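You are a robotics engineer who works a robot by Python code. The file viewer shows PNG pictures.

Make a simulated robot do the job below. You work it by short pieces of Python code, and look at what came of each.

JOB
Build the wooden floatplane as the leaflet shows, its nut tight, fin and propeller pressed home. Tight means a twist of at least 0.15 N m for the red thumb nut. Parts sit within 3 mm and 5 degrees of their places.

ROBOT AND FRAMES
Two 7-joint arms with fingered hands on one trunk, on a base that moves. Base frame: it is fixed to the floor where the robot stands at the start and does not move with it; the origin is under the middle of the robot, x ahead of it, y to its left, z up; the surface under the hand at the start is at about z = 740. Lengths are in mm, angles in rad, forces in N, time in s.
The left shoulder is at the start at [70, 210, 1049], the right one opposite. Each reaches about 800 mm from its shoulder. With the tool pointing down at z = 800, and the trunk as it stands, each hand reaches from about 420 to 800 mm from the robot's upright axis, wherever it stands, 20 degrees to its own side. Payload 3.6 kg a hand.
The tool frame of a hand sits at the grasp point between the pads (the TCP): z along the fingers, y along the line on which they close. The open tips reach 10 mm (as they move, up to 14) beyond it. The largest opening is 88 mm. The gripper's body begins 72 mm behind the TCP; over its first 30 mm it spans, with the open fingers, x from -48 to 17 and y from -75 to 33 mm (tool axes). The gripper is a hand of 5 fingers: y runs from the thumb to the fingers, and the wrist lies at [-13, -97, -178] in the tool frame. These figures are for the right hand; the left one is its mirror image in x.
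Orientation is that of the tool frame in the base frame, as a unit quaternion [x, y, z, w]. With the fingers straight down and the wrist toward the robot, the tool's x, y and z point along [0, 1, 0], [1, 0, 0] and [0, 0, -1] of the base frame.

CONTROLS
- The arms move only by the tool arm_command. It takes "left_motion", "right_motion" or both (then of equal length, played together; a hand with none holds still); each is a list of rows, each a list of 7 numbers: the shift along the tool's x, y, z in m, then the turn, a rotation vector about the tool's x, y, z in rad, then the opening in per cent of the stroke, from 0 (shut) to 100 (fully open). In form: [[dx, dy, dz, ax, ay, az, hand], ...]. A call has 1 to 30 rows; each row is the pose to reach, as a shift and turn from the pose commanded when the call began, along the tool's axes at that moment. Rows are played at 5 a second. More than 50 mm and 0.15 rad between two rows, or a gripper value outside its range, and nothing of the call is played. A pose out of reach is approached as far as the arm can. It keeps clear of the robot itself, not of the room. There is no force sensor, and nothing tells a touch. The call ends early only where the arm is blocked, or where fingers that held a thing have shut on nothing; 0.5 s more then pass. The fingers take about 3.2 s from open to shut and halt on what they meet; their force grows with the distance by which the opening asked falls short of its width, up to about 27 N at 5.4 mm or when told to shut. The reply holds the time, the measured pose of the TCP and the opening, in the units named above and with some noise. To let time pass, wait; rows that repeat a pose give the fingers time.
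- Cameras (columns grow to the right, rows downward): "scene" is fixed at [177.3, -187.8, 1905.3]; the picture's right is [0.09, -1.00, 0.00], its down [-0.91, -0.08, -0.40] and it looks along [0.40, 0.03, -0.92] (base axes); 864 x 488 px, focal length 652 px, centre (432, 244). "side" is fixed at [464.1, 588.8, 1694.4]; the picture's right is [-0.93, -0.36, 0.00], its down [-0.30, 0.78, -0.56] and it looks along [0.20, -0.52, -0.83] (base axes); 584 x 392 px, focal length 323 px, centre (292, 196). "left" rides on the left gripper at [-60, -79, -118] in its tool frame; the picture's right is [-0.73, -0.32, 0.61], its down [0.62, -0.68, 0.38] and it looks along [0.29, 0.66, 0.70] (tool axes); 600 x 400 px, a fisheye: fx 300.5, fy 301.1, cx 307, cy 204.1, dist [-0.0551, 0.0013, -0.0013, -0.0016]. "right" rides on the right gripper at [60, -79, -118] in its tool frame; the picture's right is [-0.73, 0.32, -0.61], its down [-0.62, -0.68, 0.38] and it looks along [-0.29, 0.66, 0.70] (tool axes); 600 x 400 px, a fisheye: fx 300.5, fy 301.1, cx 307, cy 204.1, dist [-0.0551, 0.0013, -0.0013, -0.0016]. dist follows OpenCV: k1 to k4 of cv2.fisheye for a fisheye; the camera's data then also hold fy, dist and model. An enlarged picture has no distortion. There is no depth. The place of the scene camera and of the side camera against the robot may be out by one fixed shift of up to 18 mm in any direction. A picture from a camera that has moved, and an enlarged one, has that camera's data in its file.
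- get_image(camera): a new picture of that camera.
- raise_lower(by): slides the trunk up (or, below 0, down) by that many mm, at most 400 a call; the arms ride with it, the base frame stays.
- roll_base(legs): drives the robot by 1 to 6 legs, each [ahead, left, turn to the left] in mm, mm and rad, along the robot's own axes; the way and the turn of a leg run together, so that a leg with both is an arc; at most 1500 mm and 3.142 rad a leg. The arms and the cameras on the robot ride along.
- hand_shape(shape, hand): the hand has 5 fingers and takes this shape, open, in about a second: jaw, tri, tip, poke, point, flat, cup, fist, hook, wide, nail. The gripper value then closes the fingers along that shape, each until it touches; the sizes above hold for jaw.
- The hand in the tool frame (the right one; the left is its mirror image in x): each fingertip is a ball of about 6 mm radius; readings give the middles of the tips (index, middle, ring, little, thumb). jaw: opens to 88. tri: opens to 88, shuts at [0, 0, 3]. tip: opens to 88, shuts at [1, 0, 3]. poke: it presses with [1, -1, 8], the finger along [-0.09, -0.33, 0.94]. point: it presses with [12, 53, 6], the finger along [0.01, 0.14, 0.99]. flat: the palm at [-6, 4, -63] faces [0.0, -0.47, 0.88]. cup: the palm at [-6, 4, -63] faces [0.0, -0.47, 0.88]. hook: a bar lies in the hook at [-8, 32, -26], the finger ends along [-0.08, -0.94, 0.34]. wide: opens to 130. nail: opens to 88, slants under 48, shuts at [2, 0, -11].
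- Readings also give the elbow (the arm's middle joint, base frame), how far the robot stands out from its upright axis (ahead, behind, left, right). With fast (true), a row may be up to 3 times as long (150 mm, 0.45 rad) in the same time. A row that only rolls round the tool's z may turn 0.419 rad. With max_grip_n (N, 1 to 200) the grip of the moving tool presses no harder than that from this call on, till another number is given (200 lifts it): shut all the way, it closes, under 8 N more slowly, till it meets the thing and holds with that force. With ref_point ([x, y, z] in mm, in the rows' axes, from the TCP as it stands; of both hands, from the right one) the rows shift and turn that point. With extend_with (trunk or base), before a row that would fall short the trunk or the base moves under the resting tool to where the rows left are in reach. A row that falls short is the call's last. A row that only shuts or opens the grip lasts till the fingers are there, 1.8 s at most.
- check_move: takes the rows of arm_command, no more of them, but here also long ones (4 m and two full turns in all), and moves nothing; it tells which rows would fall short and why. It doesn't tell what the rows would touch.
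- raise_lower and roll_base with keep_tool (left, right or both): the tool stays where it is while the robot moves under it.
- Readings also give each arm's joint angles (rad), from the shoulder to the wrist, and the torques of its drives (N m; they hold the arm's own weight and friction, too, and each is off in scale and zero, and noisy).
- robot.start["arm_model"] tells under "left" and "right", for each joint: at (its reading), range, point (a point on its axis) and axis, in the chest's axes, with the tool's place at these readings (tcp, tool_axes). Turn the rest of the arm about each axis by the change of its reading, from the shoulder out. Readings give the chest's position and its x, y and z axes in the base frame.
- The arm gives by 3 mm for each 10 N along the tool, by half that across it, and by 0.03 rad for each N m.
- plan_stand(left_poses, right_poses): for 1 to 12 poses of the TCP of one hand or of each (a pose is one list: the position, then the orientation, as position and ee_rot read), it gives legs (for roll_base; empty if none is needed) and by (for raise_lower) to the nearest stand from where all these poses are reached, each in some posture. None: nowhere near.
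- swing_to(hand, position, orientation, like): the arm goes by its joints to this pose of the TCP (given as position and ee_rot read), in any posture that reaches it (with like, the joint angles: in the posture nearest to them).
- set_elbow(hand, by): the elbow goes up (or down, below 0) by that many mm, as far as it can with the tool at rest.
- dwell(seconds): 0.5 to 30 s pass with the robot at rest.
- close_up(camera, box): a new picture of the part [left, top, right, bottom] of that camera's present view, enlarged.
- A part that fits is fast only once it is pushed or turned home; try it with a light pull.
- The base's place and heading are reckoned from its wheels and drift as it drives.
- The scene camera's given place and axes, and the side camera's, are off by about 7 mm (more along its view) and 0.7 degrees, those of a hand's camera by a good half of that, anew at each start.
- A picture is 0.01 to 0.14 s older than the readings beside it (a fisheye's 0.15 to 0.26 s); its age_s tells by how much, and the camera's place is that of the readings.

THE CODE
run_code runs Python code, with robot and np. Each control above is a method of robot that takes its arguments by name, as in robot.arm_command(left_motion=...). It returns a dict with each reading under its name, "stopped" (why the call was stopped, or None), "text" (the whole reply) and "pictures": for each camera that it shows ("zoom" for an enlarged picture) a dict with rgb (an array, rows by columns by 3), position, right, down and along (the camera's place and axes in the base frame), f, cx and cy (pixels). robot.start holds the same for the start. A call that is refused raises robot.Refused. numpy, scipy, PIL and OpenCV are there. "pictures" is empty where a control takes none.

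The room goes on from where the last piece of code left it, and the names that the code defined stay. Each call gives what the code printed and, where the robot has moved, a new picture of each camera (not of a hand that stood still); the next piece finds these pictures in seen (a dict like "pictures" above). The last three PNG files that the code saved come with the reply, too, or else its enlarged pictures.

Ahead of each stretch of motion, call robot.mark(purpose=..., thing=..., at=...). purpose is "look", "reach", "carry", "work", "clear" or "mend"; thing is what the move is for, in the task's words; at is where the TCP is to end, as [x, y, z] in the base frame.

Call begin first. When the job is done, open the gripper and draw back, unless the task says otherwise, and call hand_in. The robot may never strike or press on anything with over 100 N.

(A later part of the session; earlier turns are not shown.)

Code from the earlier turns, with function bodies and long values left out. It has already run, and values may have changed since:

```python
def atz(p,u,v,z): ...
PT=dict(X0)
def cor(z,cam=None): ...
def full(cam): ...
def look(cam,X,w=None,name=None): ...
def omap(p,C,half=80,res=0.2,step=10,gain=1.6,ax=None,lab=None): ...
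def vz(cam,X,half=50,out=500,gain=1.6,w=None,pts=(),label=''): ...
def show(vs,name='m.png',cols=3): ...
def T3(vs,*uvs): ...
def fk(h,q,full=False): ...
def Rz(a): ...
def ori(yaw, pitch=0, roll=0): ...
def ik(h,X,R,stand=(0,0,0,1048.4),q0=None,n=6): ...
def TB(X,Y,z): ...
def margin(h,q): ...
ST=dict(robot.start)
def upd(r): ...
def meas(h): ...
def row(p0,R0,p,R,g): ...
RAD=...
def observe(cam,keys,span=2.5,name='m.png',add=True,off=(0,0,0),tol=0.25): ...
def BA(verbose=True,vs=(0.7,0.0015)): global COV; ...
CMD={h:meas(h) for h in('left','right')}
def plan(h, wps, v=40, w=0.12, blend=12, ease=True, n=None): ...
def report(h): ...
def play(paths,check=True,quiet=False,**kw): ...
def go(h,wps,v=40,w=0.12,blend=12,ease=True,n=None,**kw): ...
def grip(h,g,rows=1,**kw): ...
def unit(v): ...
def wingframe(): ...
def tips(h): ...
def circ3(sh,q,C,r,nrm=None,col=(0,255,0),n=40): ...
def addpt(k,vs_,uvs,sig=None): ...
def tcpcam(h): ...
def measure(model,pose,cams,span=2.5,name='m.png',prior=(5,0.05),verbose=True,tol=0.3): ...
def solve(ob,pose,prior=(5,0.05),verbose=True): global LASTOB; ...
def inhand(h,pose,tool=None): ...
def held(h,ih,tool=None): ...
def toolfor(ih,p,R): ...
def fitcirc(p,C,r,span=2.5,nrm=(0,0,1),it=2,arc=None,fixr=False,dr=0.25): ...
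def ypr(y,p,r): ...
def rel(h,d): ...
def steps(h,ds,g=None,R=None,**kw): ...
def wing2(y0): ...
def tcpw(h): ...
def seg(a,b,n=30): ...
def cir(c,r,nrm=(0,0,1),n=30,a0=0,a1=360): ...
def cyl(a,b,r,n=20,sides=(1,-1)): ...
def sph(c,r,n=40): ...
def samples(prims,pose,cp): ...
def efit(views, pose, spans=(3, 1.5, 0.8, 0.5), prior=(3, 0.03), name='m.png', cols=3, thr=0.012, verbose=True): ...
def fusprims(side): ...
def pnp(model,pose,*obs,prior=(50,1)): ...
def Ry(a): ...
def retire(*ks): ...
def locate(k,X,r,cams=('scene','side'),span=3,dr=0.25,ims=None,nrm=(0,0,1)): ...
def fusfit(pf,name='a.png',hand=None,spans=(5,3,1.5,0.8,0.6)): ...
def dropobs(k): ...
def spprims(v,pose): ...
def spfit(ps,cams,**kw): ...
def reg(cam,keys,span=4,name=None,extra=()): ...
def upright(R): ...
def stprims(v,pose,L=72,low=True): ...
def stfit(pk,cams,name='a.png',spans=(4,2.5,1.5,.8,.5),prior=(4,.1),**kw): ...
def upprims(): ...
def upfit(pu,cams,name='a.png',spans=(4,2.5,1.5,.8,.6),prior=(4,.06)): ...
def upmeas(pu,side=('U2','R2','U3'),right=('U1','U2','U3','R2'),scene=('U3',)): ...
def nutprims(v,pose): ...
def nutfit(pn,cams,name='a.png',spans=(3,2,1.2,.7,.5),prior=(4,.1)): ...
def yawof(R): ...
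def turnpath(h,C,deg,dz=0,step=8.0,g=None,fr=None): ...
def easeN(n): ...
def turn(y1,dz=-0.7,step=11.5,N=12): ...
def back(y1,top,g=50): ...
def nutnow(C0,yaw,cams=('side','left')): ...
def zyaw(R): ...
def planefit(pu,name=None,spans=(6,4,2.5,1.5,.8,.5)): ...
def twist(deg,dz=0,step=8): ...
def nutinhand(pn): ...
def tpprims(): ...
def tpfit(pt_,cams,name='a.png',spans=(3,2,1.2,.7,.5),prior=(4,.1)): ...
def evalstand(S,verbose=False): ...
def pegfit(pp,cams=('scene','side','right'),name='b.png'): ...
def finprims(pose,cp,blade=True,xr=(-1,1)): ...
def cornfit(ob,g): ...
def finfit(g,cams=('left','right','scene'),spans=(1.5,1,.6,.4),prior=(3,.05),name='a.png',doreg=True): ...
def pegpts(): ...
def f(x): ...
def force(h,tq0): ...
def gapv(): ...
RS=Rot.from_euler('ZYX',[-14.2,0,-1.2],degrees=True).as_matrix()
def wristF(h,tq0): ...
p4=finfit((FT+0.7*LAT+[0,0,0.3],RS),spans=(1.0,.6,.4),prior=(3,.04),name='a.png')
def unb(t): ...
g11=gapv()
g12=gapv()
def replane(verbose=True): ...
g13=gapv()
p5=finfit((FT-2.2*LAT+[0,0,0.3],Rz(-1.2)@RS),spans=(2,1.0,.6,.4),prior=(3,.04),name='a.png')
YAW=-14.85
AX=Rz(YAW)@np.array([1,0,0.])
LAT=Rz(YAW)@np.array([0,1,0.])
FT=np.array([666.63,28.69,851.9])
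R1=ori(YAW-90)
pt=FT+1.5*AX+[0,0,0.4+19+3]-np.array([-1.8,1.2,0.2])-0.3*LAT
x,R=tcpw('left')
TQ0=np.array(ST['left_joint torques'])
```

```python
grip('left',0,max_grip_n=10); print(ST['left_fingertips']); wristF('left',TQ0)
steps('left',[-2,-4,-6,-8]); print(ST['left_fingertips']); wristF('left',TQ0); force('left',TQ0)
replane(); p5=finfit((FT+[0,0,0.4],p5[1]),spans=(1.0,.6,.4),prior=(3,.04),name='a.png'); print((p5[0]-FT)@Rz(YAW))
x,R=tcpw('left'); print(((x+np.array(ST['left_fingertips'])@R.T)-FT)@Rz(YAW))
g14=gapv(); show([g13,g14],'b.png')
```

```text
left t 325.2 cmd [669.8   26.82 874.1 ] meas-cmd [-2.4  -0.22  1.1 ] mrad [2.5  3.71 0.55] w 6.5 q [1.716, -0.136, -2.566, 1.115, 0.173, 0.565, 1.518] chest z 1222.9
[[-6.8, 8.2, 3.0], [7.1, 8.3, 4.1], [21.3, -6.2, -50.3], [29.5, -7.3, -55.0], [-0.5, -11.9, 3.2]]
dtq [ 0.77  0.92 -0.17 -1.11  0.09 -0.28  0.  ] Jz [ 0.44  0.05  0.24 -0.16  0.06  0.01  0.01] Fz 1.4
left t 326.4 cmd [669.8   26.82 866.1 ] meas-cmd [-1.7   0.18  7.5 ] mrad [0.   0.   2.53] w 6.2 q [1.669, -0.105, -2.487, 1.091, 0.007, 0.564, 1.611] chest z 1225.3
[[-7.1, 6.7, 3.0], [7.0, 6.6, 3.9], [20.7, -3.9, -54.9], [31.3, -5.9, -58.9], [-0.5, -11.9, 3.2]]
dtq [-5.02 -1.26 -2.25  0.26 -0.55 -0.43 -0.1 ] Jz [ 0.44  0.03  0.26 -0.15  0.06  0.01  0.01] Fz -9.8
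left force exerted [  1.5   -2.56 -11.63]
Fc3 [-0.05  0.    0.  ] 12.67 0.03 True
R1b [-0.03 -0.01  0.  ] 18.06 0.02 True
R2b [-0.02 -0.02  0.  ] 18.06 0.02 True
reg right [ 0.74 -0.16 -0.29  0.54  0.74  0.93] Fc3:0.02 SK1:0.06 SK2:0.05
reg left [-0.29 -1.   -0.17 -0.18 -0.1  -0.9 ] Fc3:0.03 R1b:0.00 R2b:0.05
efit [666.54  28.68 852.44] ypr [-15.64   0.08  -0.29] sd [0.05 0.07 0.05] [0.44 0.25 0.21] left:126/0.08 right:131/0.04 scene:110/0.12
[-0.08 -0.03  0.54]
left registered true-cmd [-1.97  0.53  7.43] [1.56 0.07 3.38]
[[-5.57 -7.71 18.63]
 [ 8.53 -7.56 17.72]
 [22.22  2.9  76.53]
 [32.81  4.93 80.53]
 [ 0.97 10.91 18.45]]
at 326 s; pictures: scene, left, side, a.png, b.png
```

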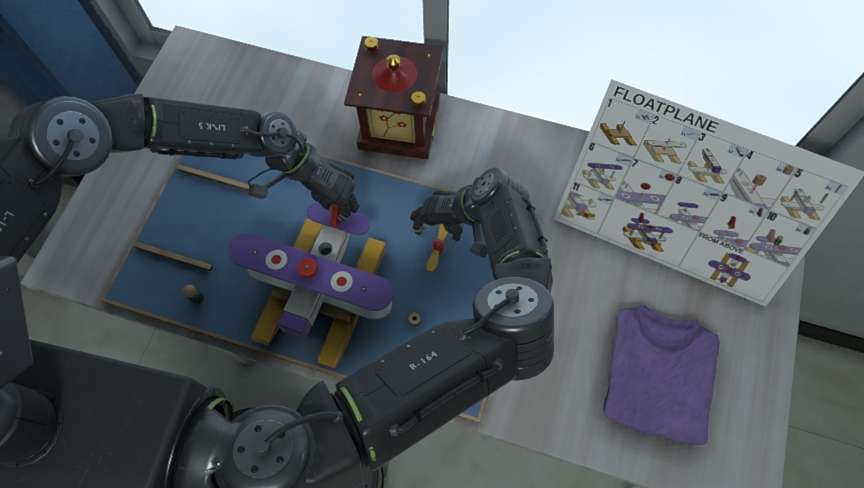

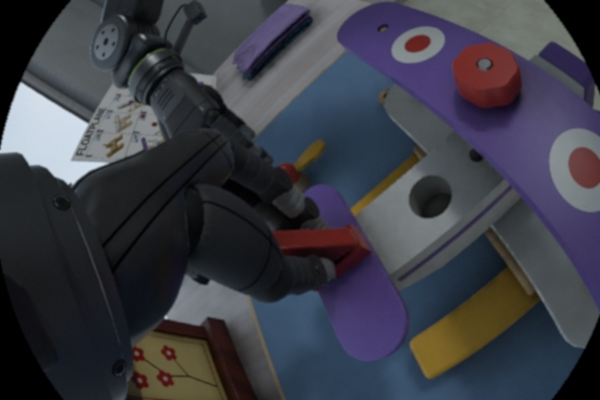

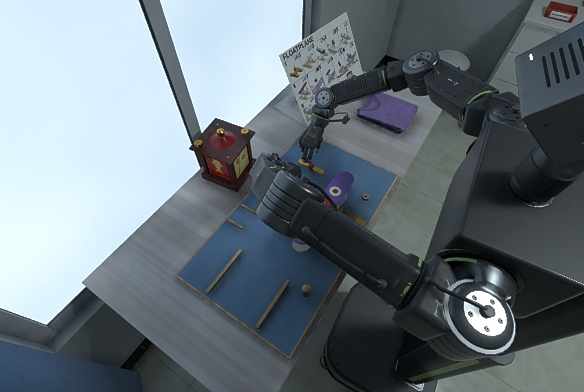

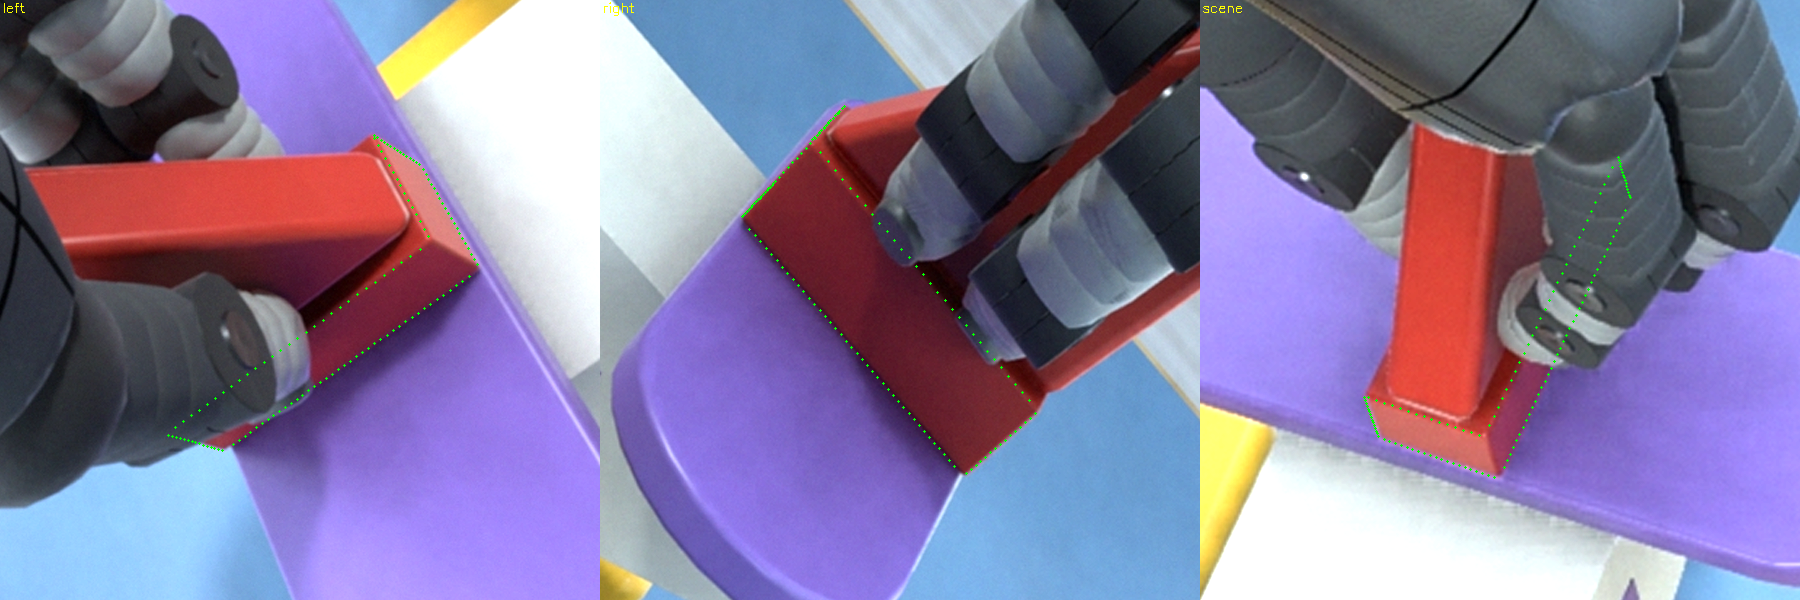

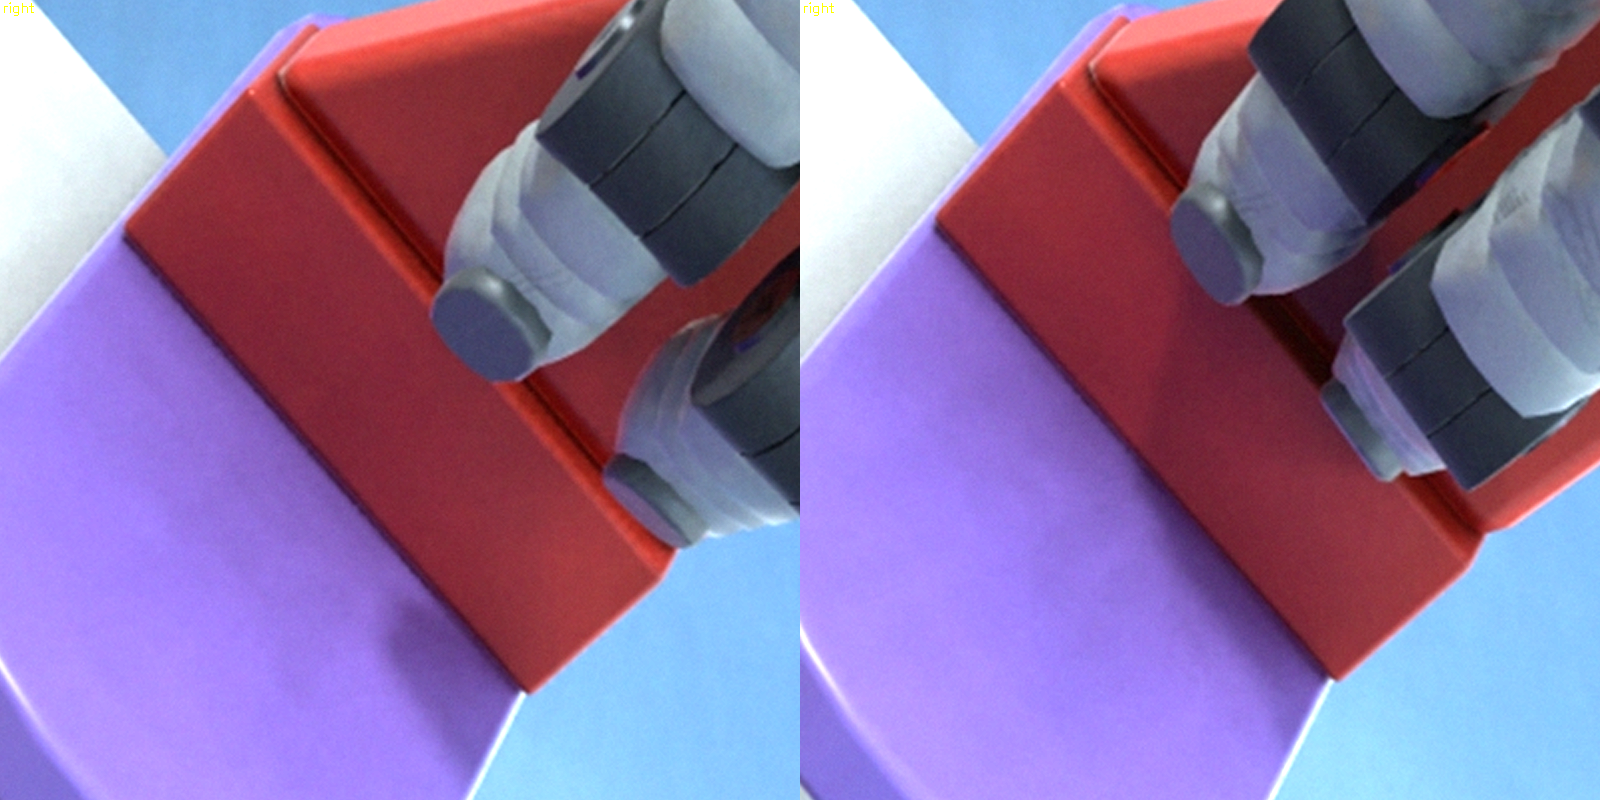

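```python
steps('left',[-2,-4.5,-7]); print(ST['left_fingertips']); wristF('left',TQ0); force('left',TQ0)
replane(); p5=finfit((FT+[0,0,0.4],p5[1]),spans=(1.0,.6,.4),prior=(3,.04),name='a.png'); print((p5[0]-FT)@Rz(YAW))
x,R=tcpw('left'); print(((x+np.array(ST['left_fingertips'])@R.T)-FT)@Rz(YAW))
g15=gapv(); show([g14,g15],'b.png')
```

```text
left t 327.3 cmd [669.8   26.82 859.1 ] meas-cmd [-1.6  -1.32 12.7 ] mrad [-3.27 -9.65  0.55] w 6.6 q [1.627, -0.073, -2.414, 1.075, -0.14, 0.565, 1.686] chest z 1227.2
[[-7.1, 6.7, 3.0], [7.0, 6.2, 2.5], [20.4, -3.4, -55.9], [31.3, -5.9, -58.9], [0.2, -12.4, 2.5]]
dtq [-12.17  -0.61  -6.7    2.12  -1.64  -0.23  -0.03] Jz [ 0.45  0.02  0.28 -0.13  0.06 -0.    0.01] Fz -25.9
left force exerted [  1.39  -1.28 -26.66]
Fc3 [ 0.02 -0.02  0.  ] 12.67 0.03 True
R1b [ 0.01 -0.01  0.  ] 18.06 0.02 True
R2b [ 0.01 -0.01  0.  ] 18.06 0.02 True
reg right [-0.15  1.03 -1.03 -0.78 -0.47 -0.04] Fc3:0.02 SK1:0.06 SK2:0.02
reg left [-0.88 -0.09 -0.95 -1.06 -0.42 -0.87] Fc3:0.05 R1b:0.02 R2b:0.07
efit [666.57  28.5  852.39] ypr [-15.92   0.13  -0.7 ] sd [0.04 0.08 0.05] [0.4  0.24 0.21] left:120/0.08 right:128/0.03 scene:121/0.12
[-0.01 -0.2   0.49]
left registered true-cmd [-1.86 -0.28 13.12] [-2.97 -8.23  0.73]
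[[-5.25 -8.46 17.26]
 [ 8.85 -7.95 17.88]
 [21.73  1.71 76.39]
 [32.6   4.22 79.48]
 [ 2.03 10.65 17.81]]
at 327 s; pictures: scene, side, a.png, b.png
```

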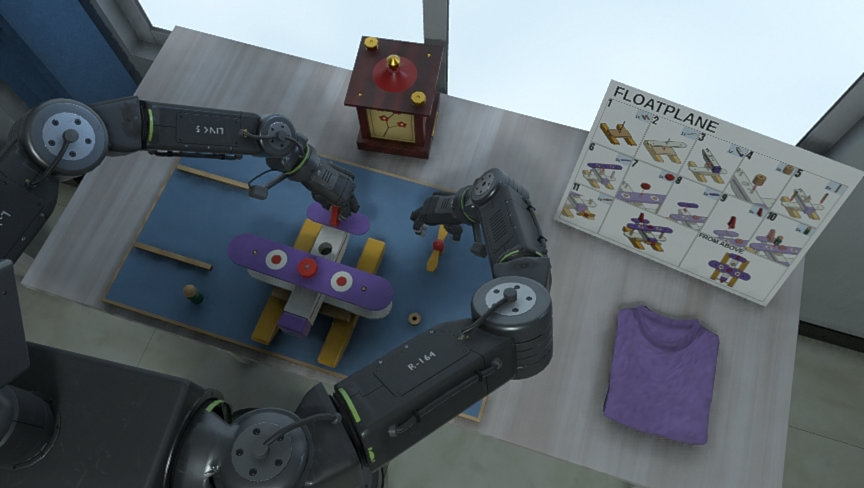

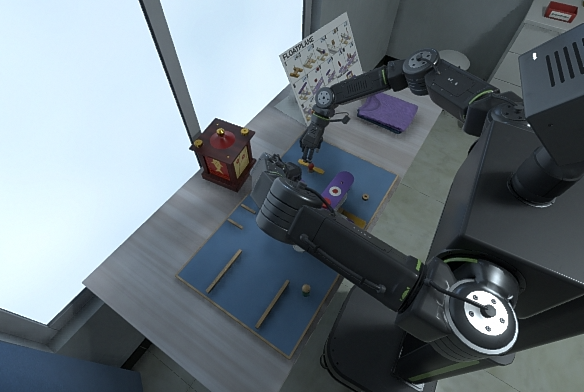

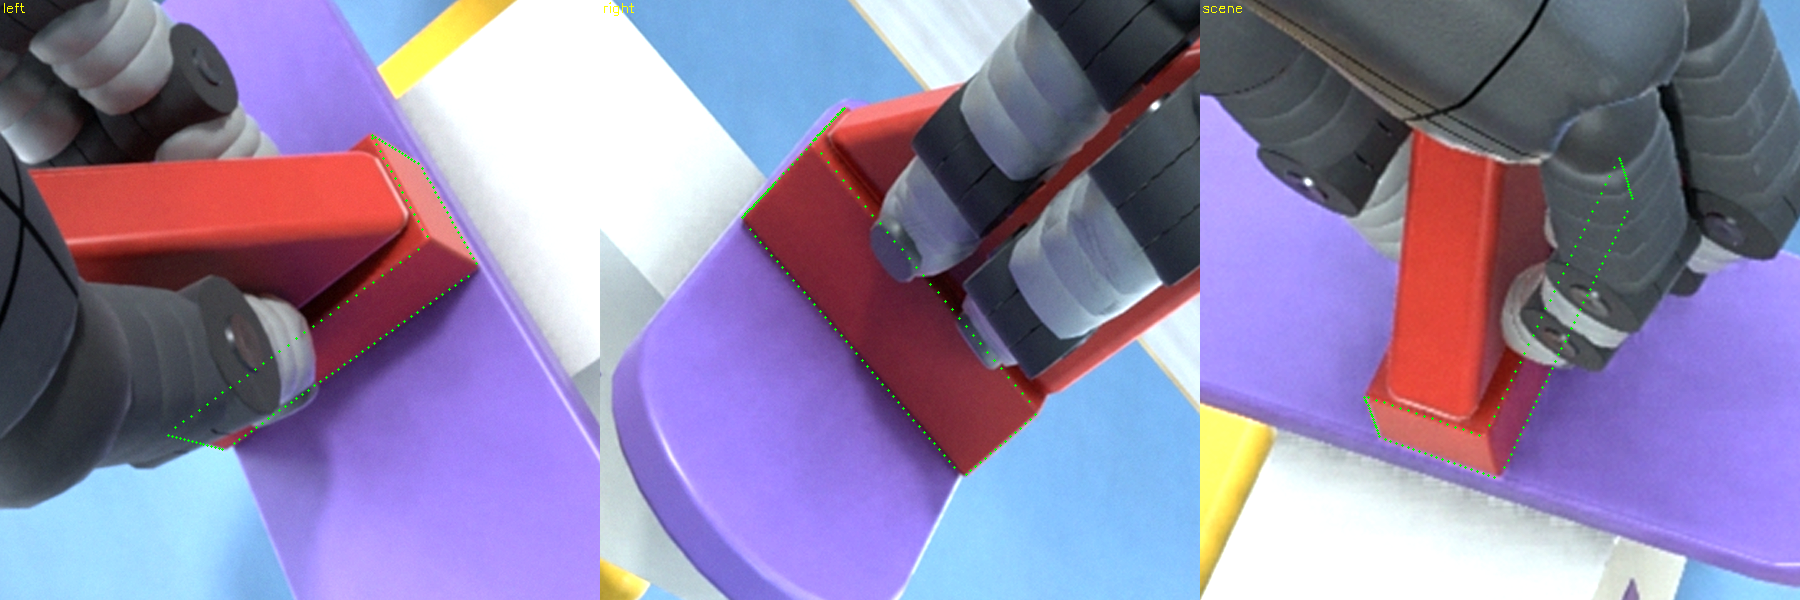

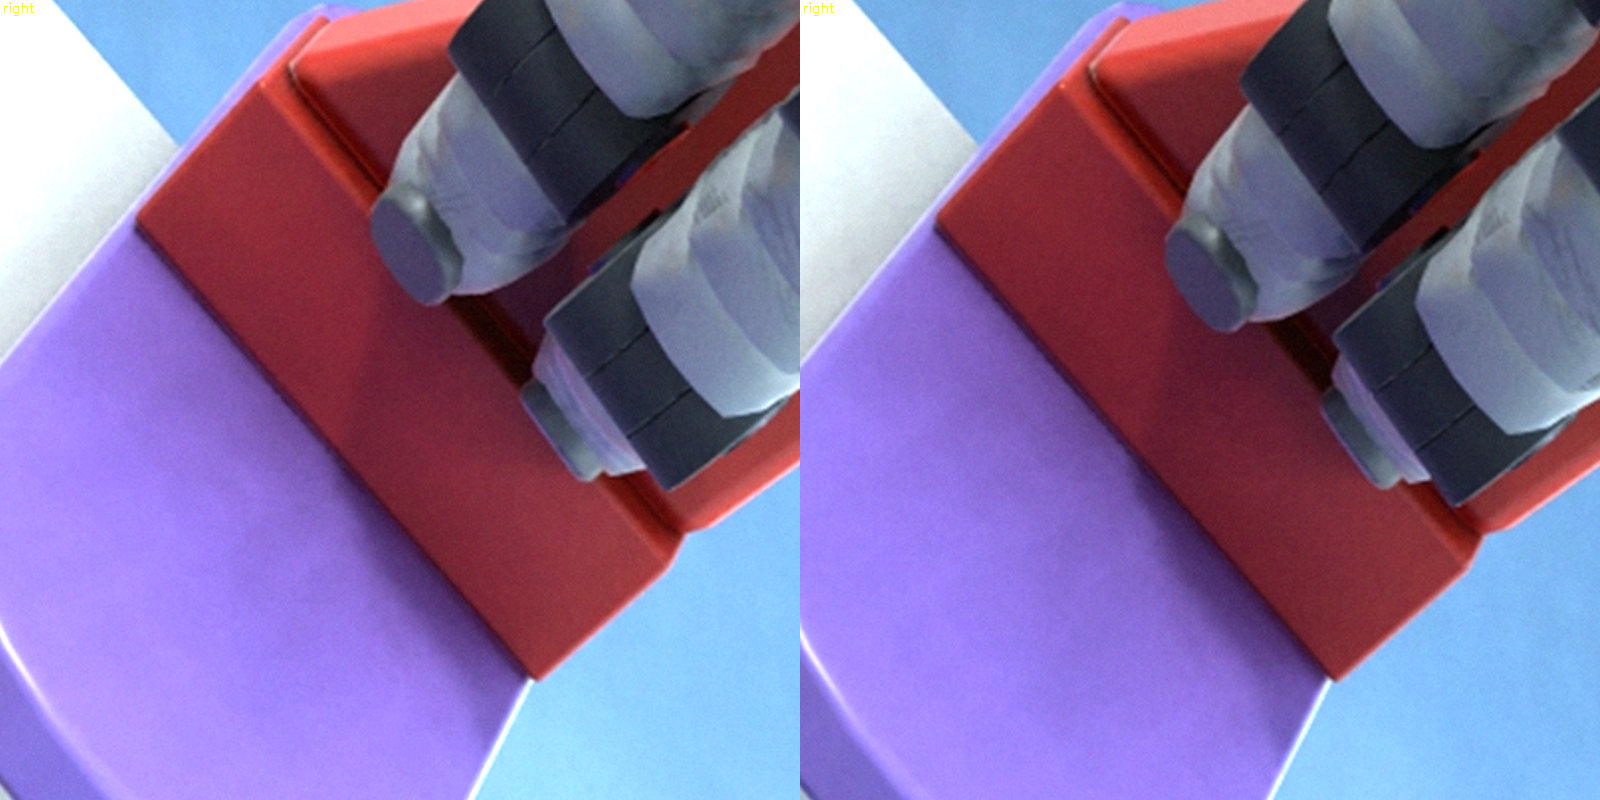

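```python
steps('left',[4,8,11.5,13.4]); print(ST['left_fingertips']); wristF('left',TQ0); force('left',TQ0)
replane(); p5=finfit((FT+[0,0,0.4],p5[1]),spans=(1.0,.6,.4),prior=(3,.04),name=None); print((p5[0]-FT)@Rz(YAW))
x,R=tcpw('left'); print(x)
g16=gapv(); show([g15,g16],'b.png')
```

```text
left t 328.5 cmd [669.8   26.82 872.5 ] meas-cmd [-1.    0.18  2.6 ] mrad [ 1.98 -0.26  2.53] w 6.1 q [1.618, -0.03, -2.337, 1.112, -0.293, 0.569, 1.789] chest z 1224.1
[[-7.1, 6.7, 3.0], [6.5, 6.5, 3.2], [21.3, -3.0, -55.0], [31.3, -5.9, -58.9], [-0.3, -12.4, 1.9]]
dtq [ 0.27  1.01  0.02 -1.3  -0.25 -0.15  0.05] Jz [ 0.44  0.02  0.29 -0.11  0.06 -0.01  0.01] Fz -0.2
left force exerted [1.64 1.17 0.88]
Fc3 [-0.01  0.03  0.  ] 12.68 0.03 True
R1b [-0.02  0.02  0.  ] 18.06 0.02 True
R2b [-0.04  0.03  0.  ] 18.07 0.02 True
reg right [-0.31  1.15 -0.56 -0.79 -0.65 -0.73] Fc3:0.01 SK1:0.09 SK2:0.04
reg left [ 0.59 -0.73  1.41 -0.8   0.13  0.69] Fc3:0.05 R1b:0.09 R2b:0.05
efit [666.55  28.69 852.52] ypr [-15.68  -0.03  -0.2 ] sd [0.05 0.07 0.05] [0.41 0.24 0.21] left:121/0.07 right:130/0.04 scene:114/0.12
[-0.08 -0.02  0.62]
left registered true-cmd [-1.85  0.55  0.61] [ 2.19 -1.91  0.52]
[667.95  27.37 873.11]
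at 328 s; pictures: scene, side, b.png
```

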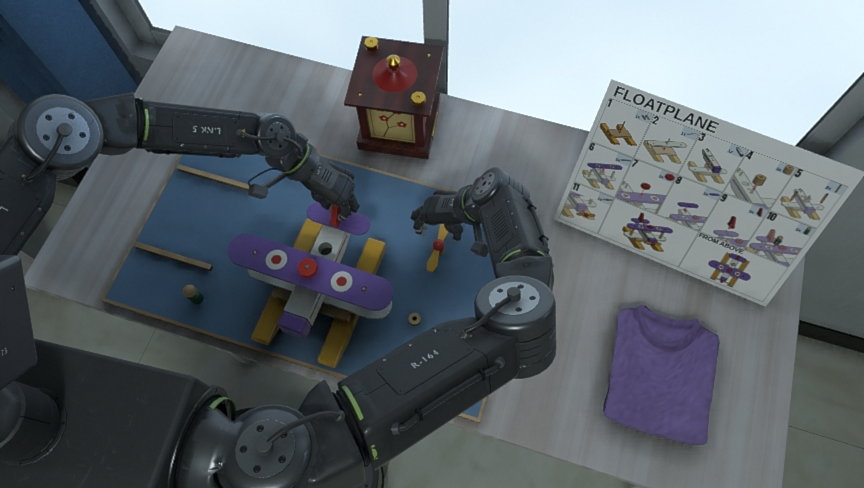

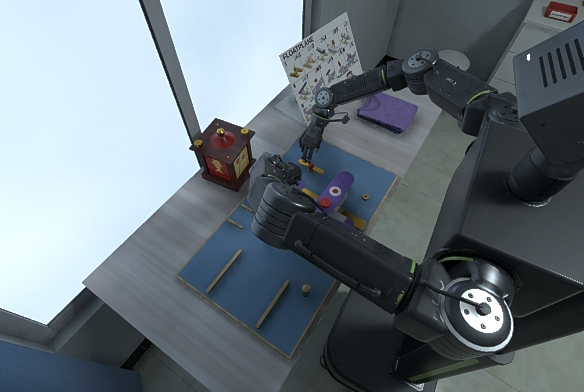

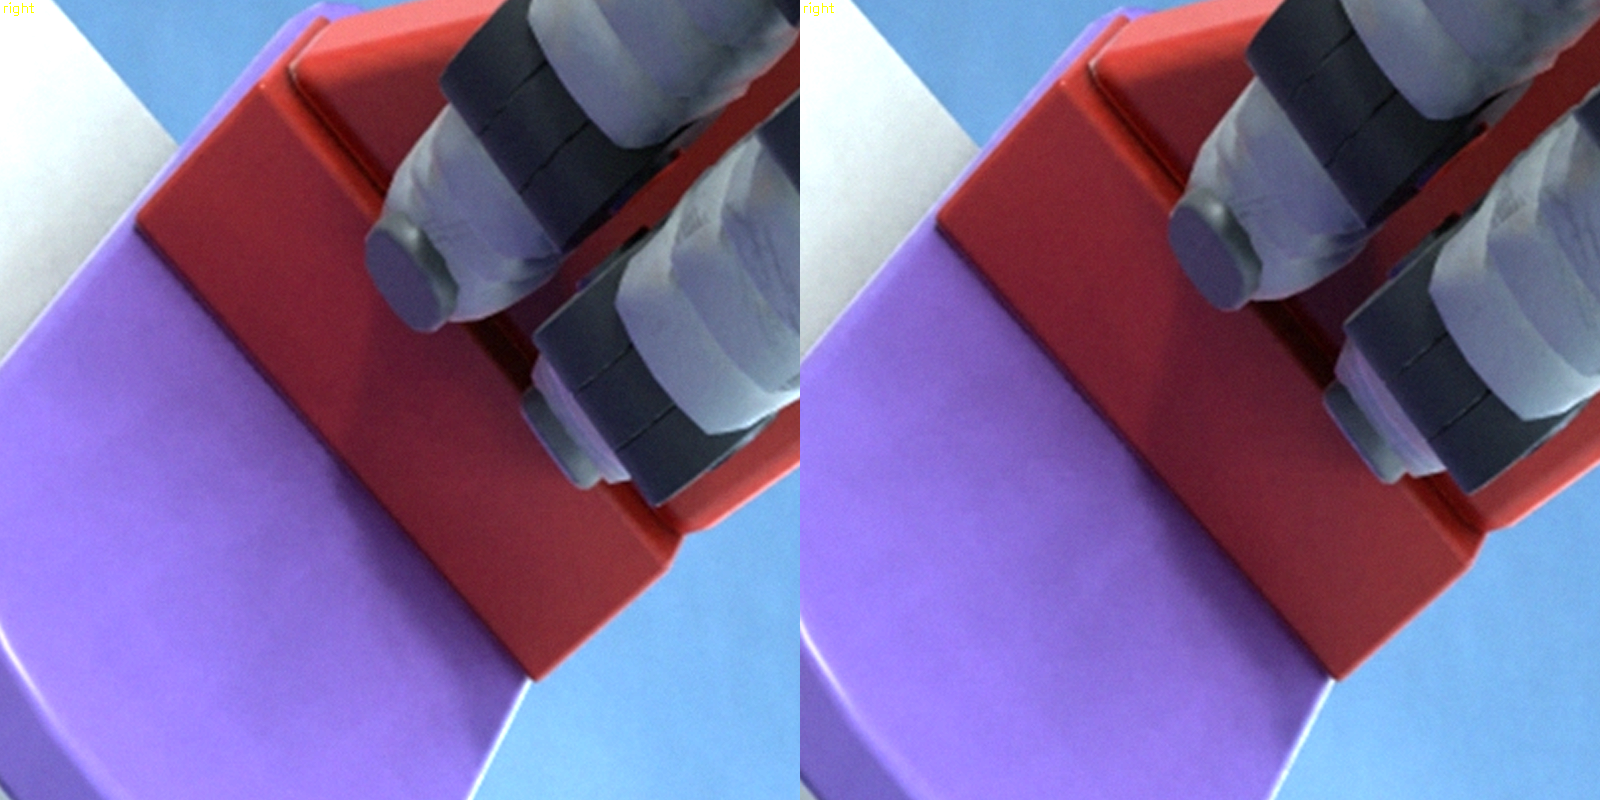

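```python
TQa=np.array(ST['left_joint torques'])
steps('left',[1.1]); print(ST['left_fingertips']); wristF('left',TQ0); force('left',TQ0); force('left',TQa)
replane(); p5=finfit((FT+[0,0,0.6],p5[1]),spans=(1.0,.6,.4),prior=(3,.04),name=None); print((p5[0]-FT)@Rz(YAW))
x,R=tcpw('left'); print(x)
g17=gapv(); show([g16,g17],'b.png')
```

```text
left t 328.8 cmd [669.8   26.82 873.6 ] meas-cmd [-1.    0.28  1.7 ] mrad [0.26 1.98 2.53] w 6.0 q [1.618, -0.028, -2.337, 1.112, -0.293, 0.571, 1.789] chest z 1224.3
[[-7.1, 6.7, 3.0], [6.5, 6.5, 3.2], [21.3, -3.0, -55.0], [31.3, -5.9, -58.9], [-0.3, -12.4, 1.9]]
dtq [ 2.12  1.22  0.25 -0.88 -0.08 -0.24  0.09] Jz [ 0.44  0.02  0.29 -0.11  0.06 -0.01  0.01] Fz 2.5
left force exerted [1.56 1.42 3.28]
left force exerted [-0.08  0.24  2.39]
Fc3 [0.   0.01 0.  ] 12.68 0.03 True
R1b [-0.  0.  0.] 18.06 0.02 True
R2b [ 0. -0.  0.] 18.07 0.0 True
reg right [-0.33  0.69 -0.9  -0.01 -0.27 -0.63] Fc3:0.03 SK1:0.07 SK2:0.03
reg left [ 0.53 -0.71  1.43 -0.63  0.16  0.35] Fc3:0.02 R1b:0.06 R2b:0.06
efit [666.6   28.78 852.52] ypr [-15.3    0.18   1.1 ] sd [0.04 0.07 0.05] [0.39 0.23 0.22] left:126/0.11 right:131/0.04 scene:112/0.11
[-0.05  0.08  0.62]
left registered true-cmd [-1.82  0.63 -0.32] [ 2.15 -0.62  0.88]
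[667.99  27.45 873.28]
at 329 s; pictures: scene, side, b.png
```

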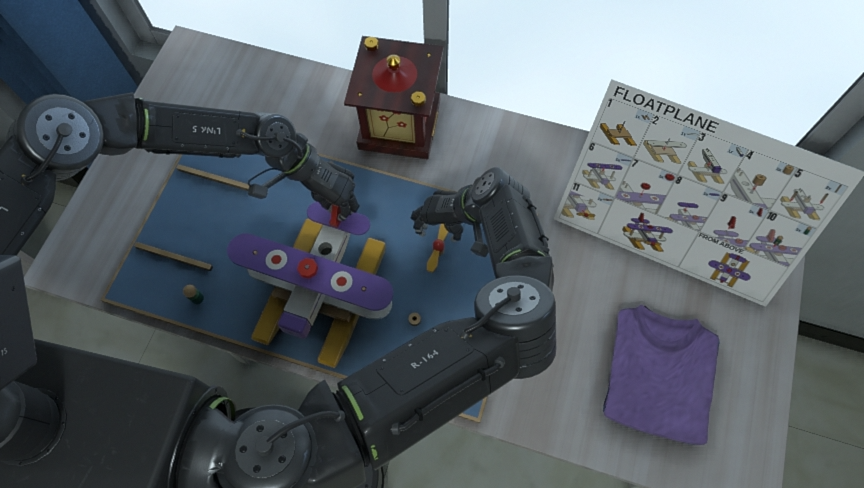

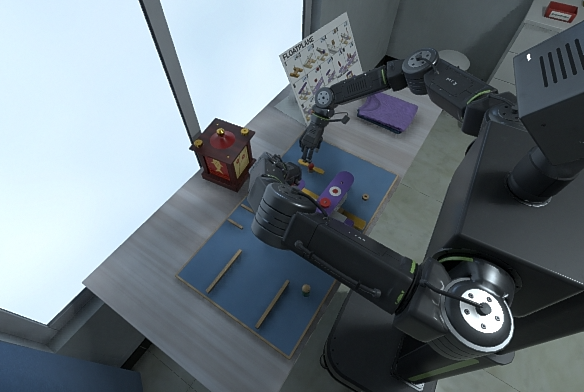

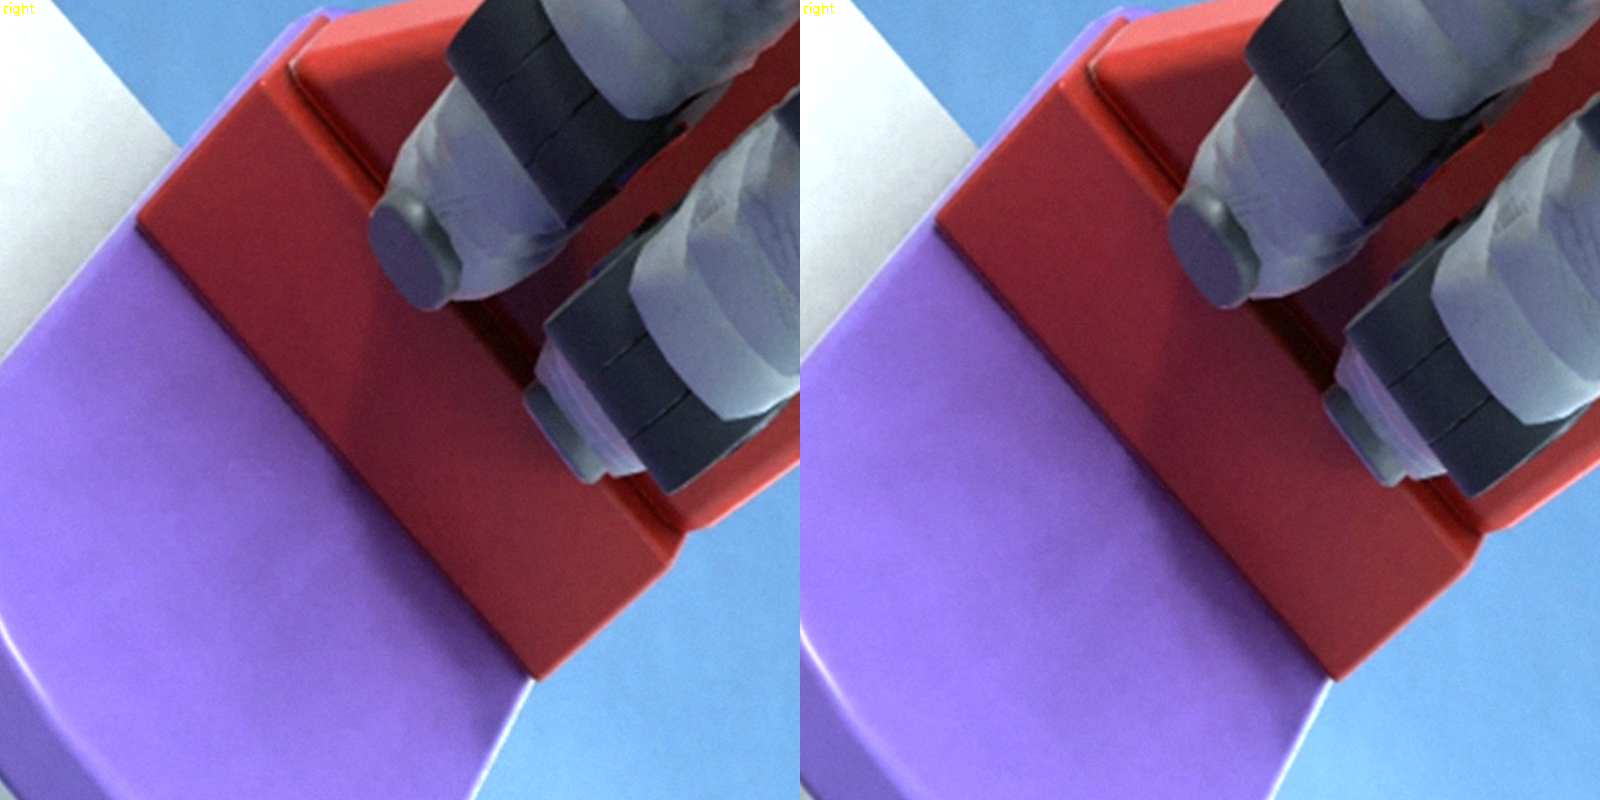

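```python
steps('left',[1.0]); print(ST['left_fingertips']); wristF('left',TQ0); force('left',TQ0); force('left',TQa)
replane(); p5=finfit((FT+[0,0,0.6],p5[1]),spans=(1.0,.6,.4),prior=(3,.04),name=None); print((p5[0]-FT)@Rz(YAW))
x,R=tcpw('left'); print(x)
g18=gapv(); show([g17,g18],'b.png')
```

```text
left t 329.5 cmd [669.8   26.82 874.6 ] meas-cmd [-1.5   0.78 -0.8 ] mrad [0.26 1.98 2.53] w 5.7 q [1.6, -0.007, -2.288, 1.117, -0.386, 0.579, 1.845] chest z 1222.5
[[-7.1, 6.7, 3.0], [6.5, 6.5, 3.2], [21.3, -3.0, -55.0], [31.3, -5.9, -58.9], [0.0, -13.2, 2.6]]
dtq [ 2.12  0.56  1.82 -1.45  0.2  -0.28 -0.01] Jz [ 0.44  0.01  0.3  -0.1   0.06 -0.02  0.01] Fz 5.3
left force exerted [ 1.35 -0.18  5.13]
left force exerted [-0.35 -1.32  4.34]
Fc3 [-0.01  0.53  0.  ] 12.67 0.02 True
R1b [0.13 0.28 0.  ] 18.06 0.02 True
R2b [-0.26  0.4   0.  ] 18.07 0.02 True
reg right [-0.25  0.75 -0.57 -0.4  -0.54 -0.47] Fc3:0.01 SK1:0.06 SK2:0.03
reg left [-0.35 -1.17  0.48 -1.43 -0.39 -0.71] Fc3:0.05 R1b:0.07 R2b:0.11
efit [666.62  29.41 852.58] ypr [-15.5   -0.05   0.93] sd [0.05 0.08 0.05] [0.41 0.25 0.23] left:126/0.11 right:132/0.04 scene:108/0.12
[-0.2   0.69  0.68]
left registered true-cmd [-1.79  1.32 -1.05] [2.15 2.02 0.46]
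[668.01  28.14 873.55]
at 329 s; pictures: scene, side, b.png
```

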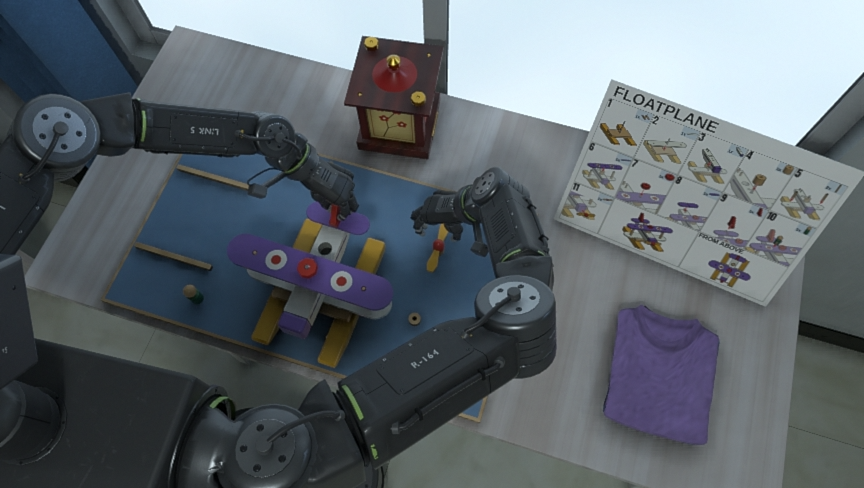

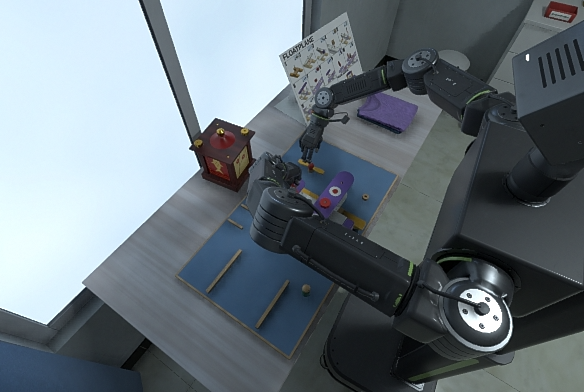

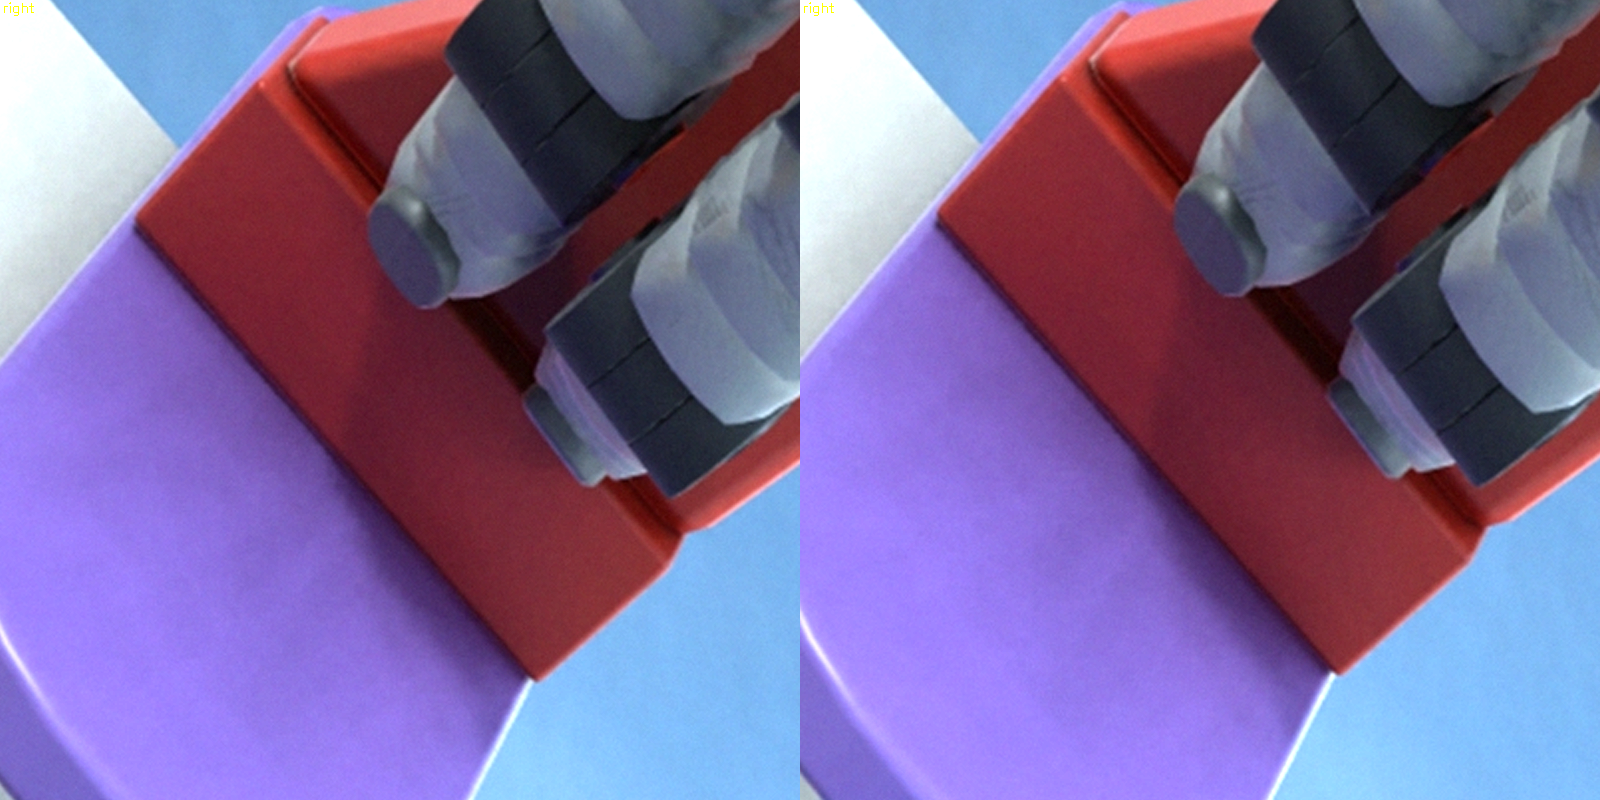

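```python
robot.mark(purpose='clear',thing='fin',at=rel('left',[0,0,50]).tolist())
grip('left',30,max_grip_n=4); print(ST['left_fingertips'])
replane(); reg('right',['Fc3','SK1','SK2']); g19=gapv(); show([g18,g19],'b.png')
PIL=(np.array([526.6,289.7,748.8]),np.eye(3)); PD=dict(r=12.0,h=43.1,rh=12.0,hb=28)
def pilprims(pose,cp,head=True,z0=2):
    c=pose[1].T@(cp-pose[0]); a=np.degrees(np.arctan2(c[1],c[0]))
    pr=[cyl([0,0,z0],[0,0,PD['hb']-3],PD['r'],25),cir([0,0,PD['hb']],PD['r'],n=25,a0=a-80,a1=a+80)]
    if z0<=2: pr.append(cir([0,0,0.5],PD['r'],n=30,a0=a-80,a1=a+80))
    if head: pr.append(sph([0,0,PD['h']],PD['rh'],50))
    return pr
VQ=[vz(c,PIL[0]+[0,0,25],32,800,gain=2.6) for c in('scene','side')]
pp=efit([(v,pilprims(PIL,v['position'])) for v in VQ],PIL,spans=(1.5,1,.6),prior=(3,.003),name='a.png',cols=2)
reg('left',['Fc3','R1b','R2b'])
v=vz('left',PT['Fc3'],22,700,gain=3.5,w=100); w=vz('scene',PT['Fc3'],22,700,gain=3.5)
for q in(v,w):
    for d,c in((0,(0,255,0)),(12,(255,0,0)),(16,(0,0,255))): circ3(q['show'],q,PT['Fc3']-[0,0,d],12.7,(0,0,1),col=c,n=60)
show([v,w],'c.png')
```

```text
left t 331.3 cmd [669.8   26.82 874.6 ] meas-cmd [-0.8   0.28  1.8 ] mrad [0.   0.   2.53] w 24.9 q [1.604, -0.005, -2.288, 1.119, -0.386, 0.579, 1.847] chest z 1223.5
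[[-7.0, 18.8, 2.7], [6.0, 20.2, 4.1], [21.2, -6.1, -46.7], [31.9, -6.2, -52.8], [0.1, -20.5, 3.5]]
Fc3 [-0.02  0.02  0.  ] 12.67 0.02 True
R1b [ 0.01 -0.    0.  ] 18.06 0.02 True
R2b [-0.   -0.01  0.  ] 18.06 0.02 True
reg right [-0.29  0.75 -0.77 -0.04 -0.34 -0.71] Fc3:0.03 SK1:0.09 SK2:0.04
efit [526.44 289.62 750.06] ypr [ 0.   -0.    0.05] sd [0.06 0.08 0.18] [0.13 0.14 0.17] scene:133/0.14 side:139/0.10
reg left [-0.68 -0.71 -0.4   0.11 -0.48 -0.  ] Fc3:0.06 R1b:0.03 R2b:0.05
at 331 s; pictures: scene, left, side, b.png, a.png, c.png
```

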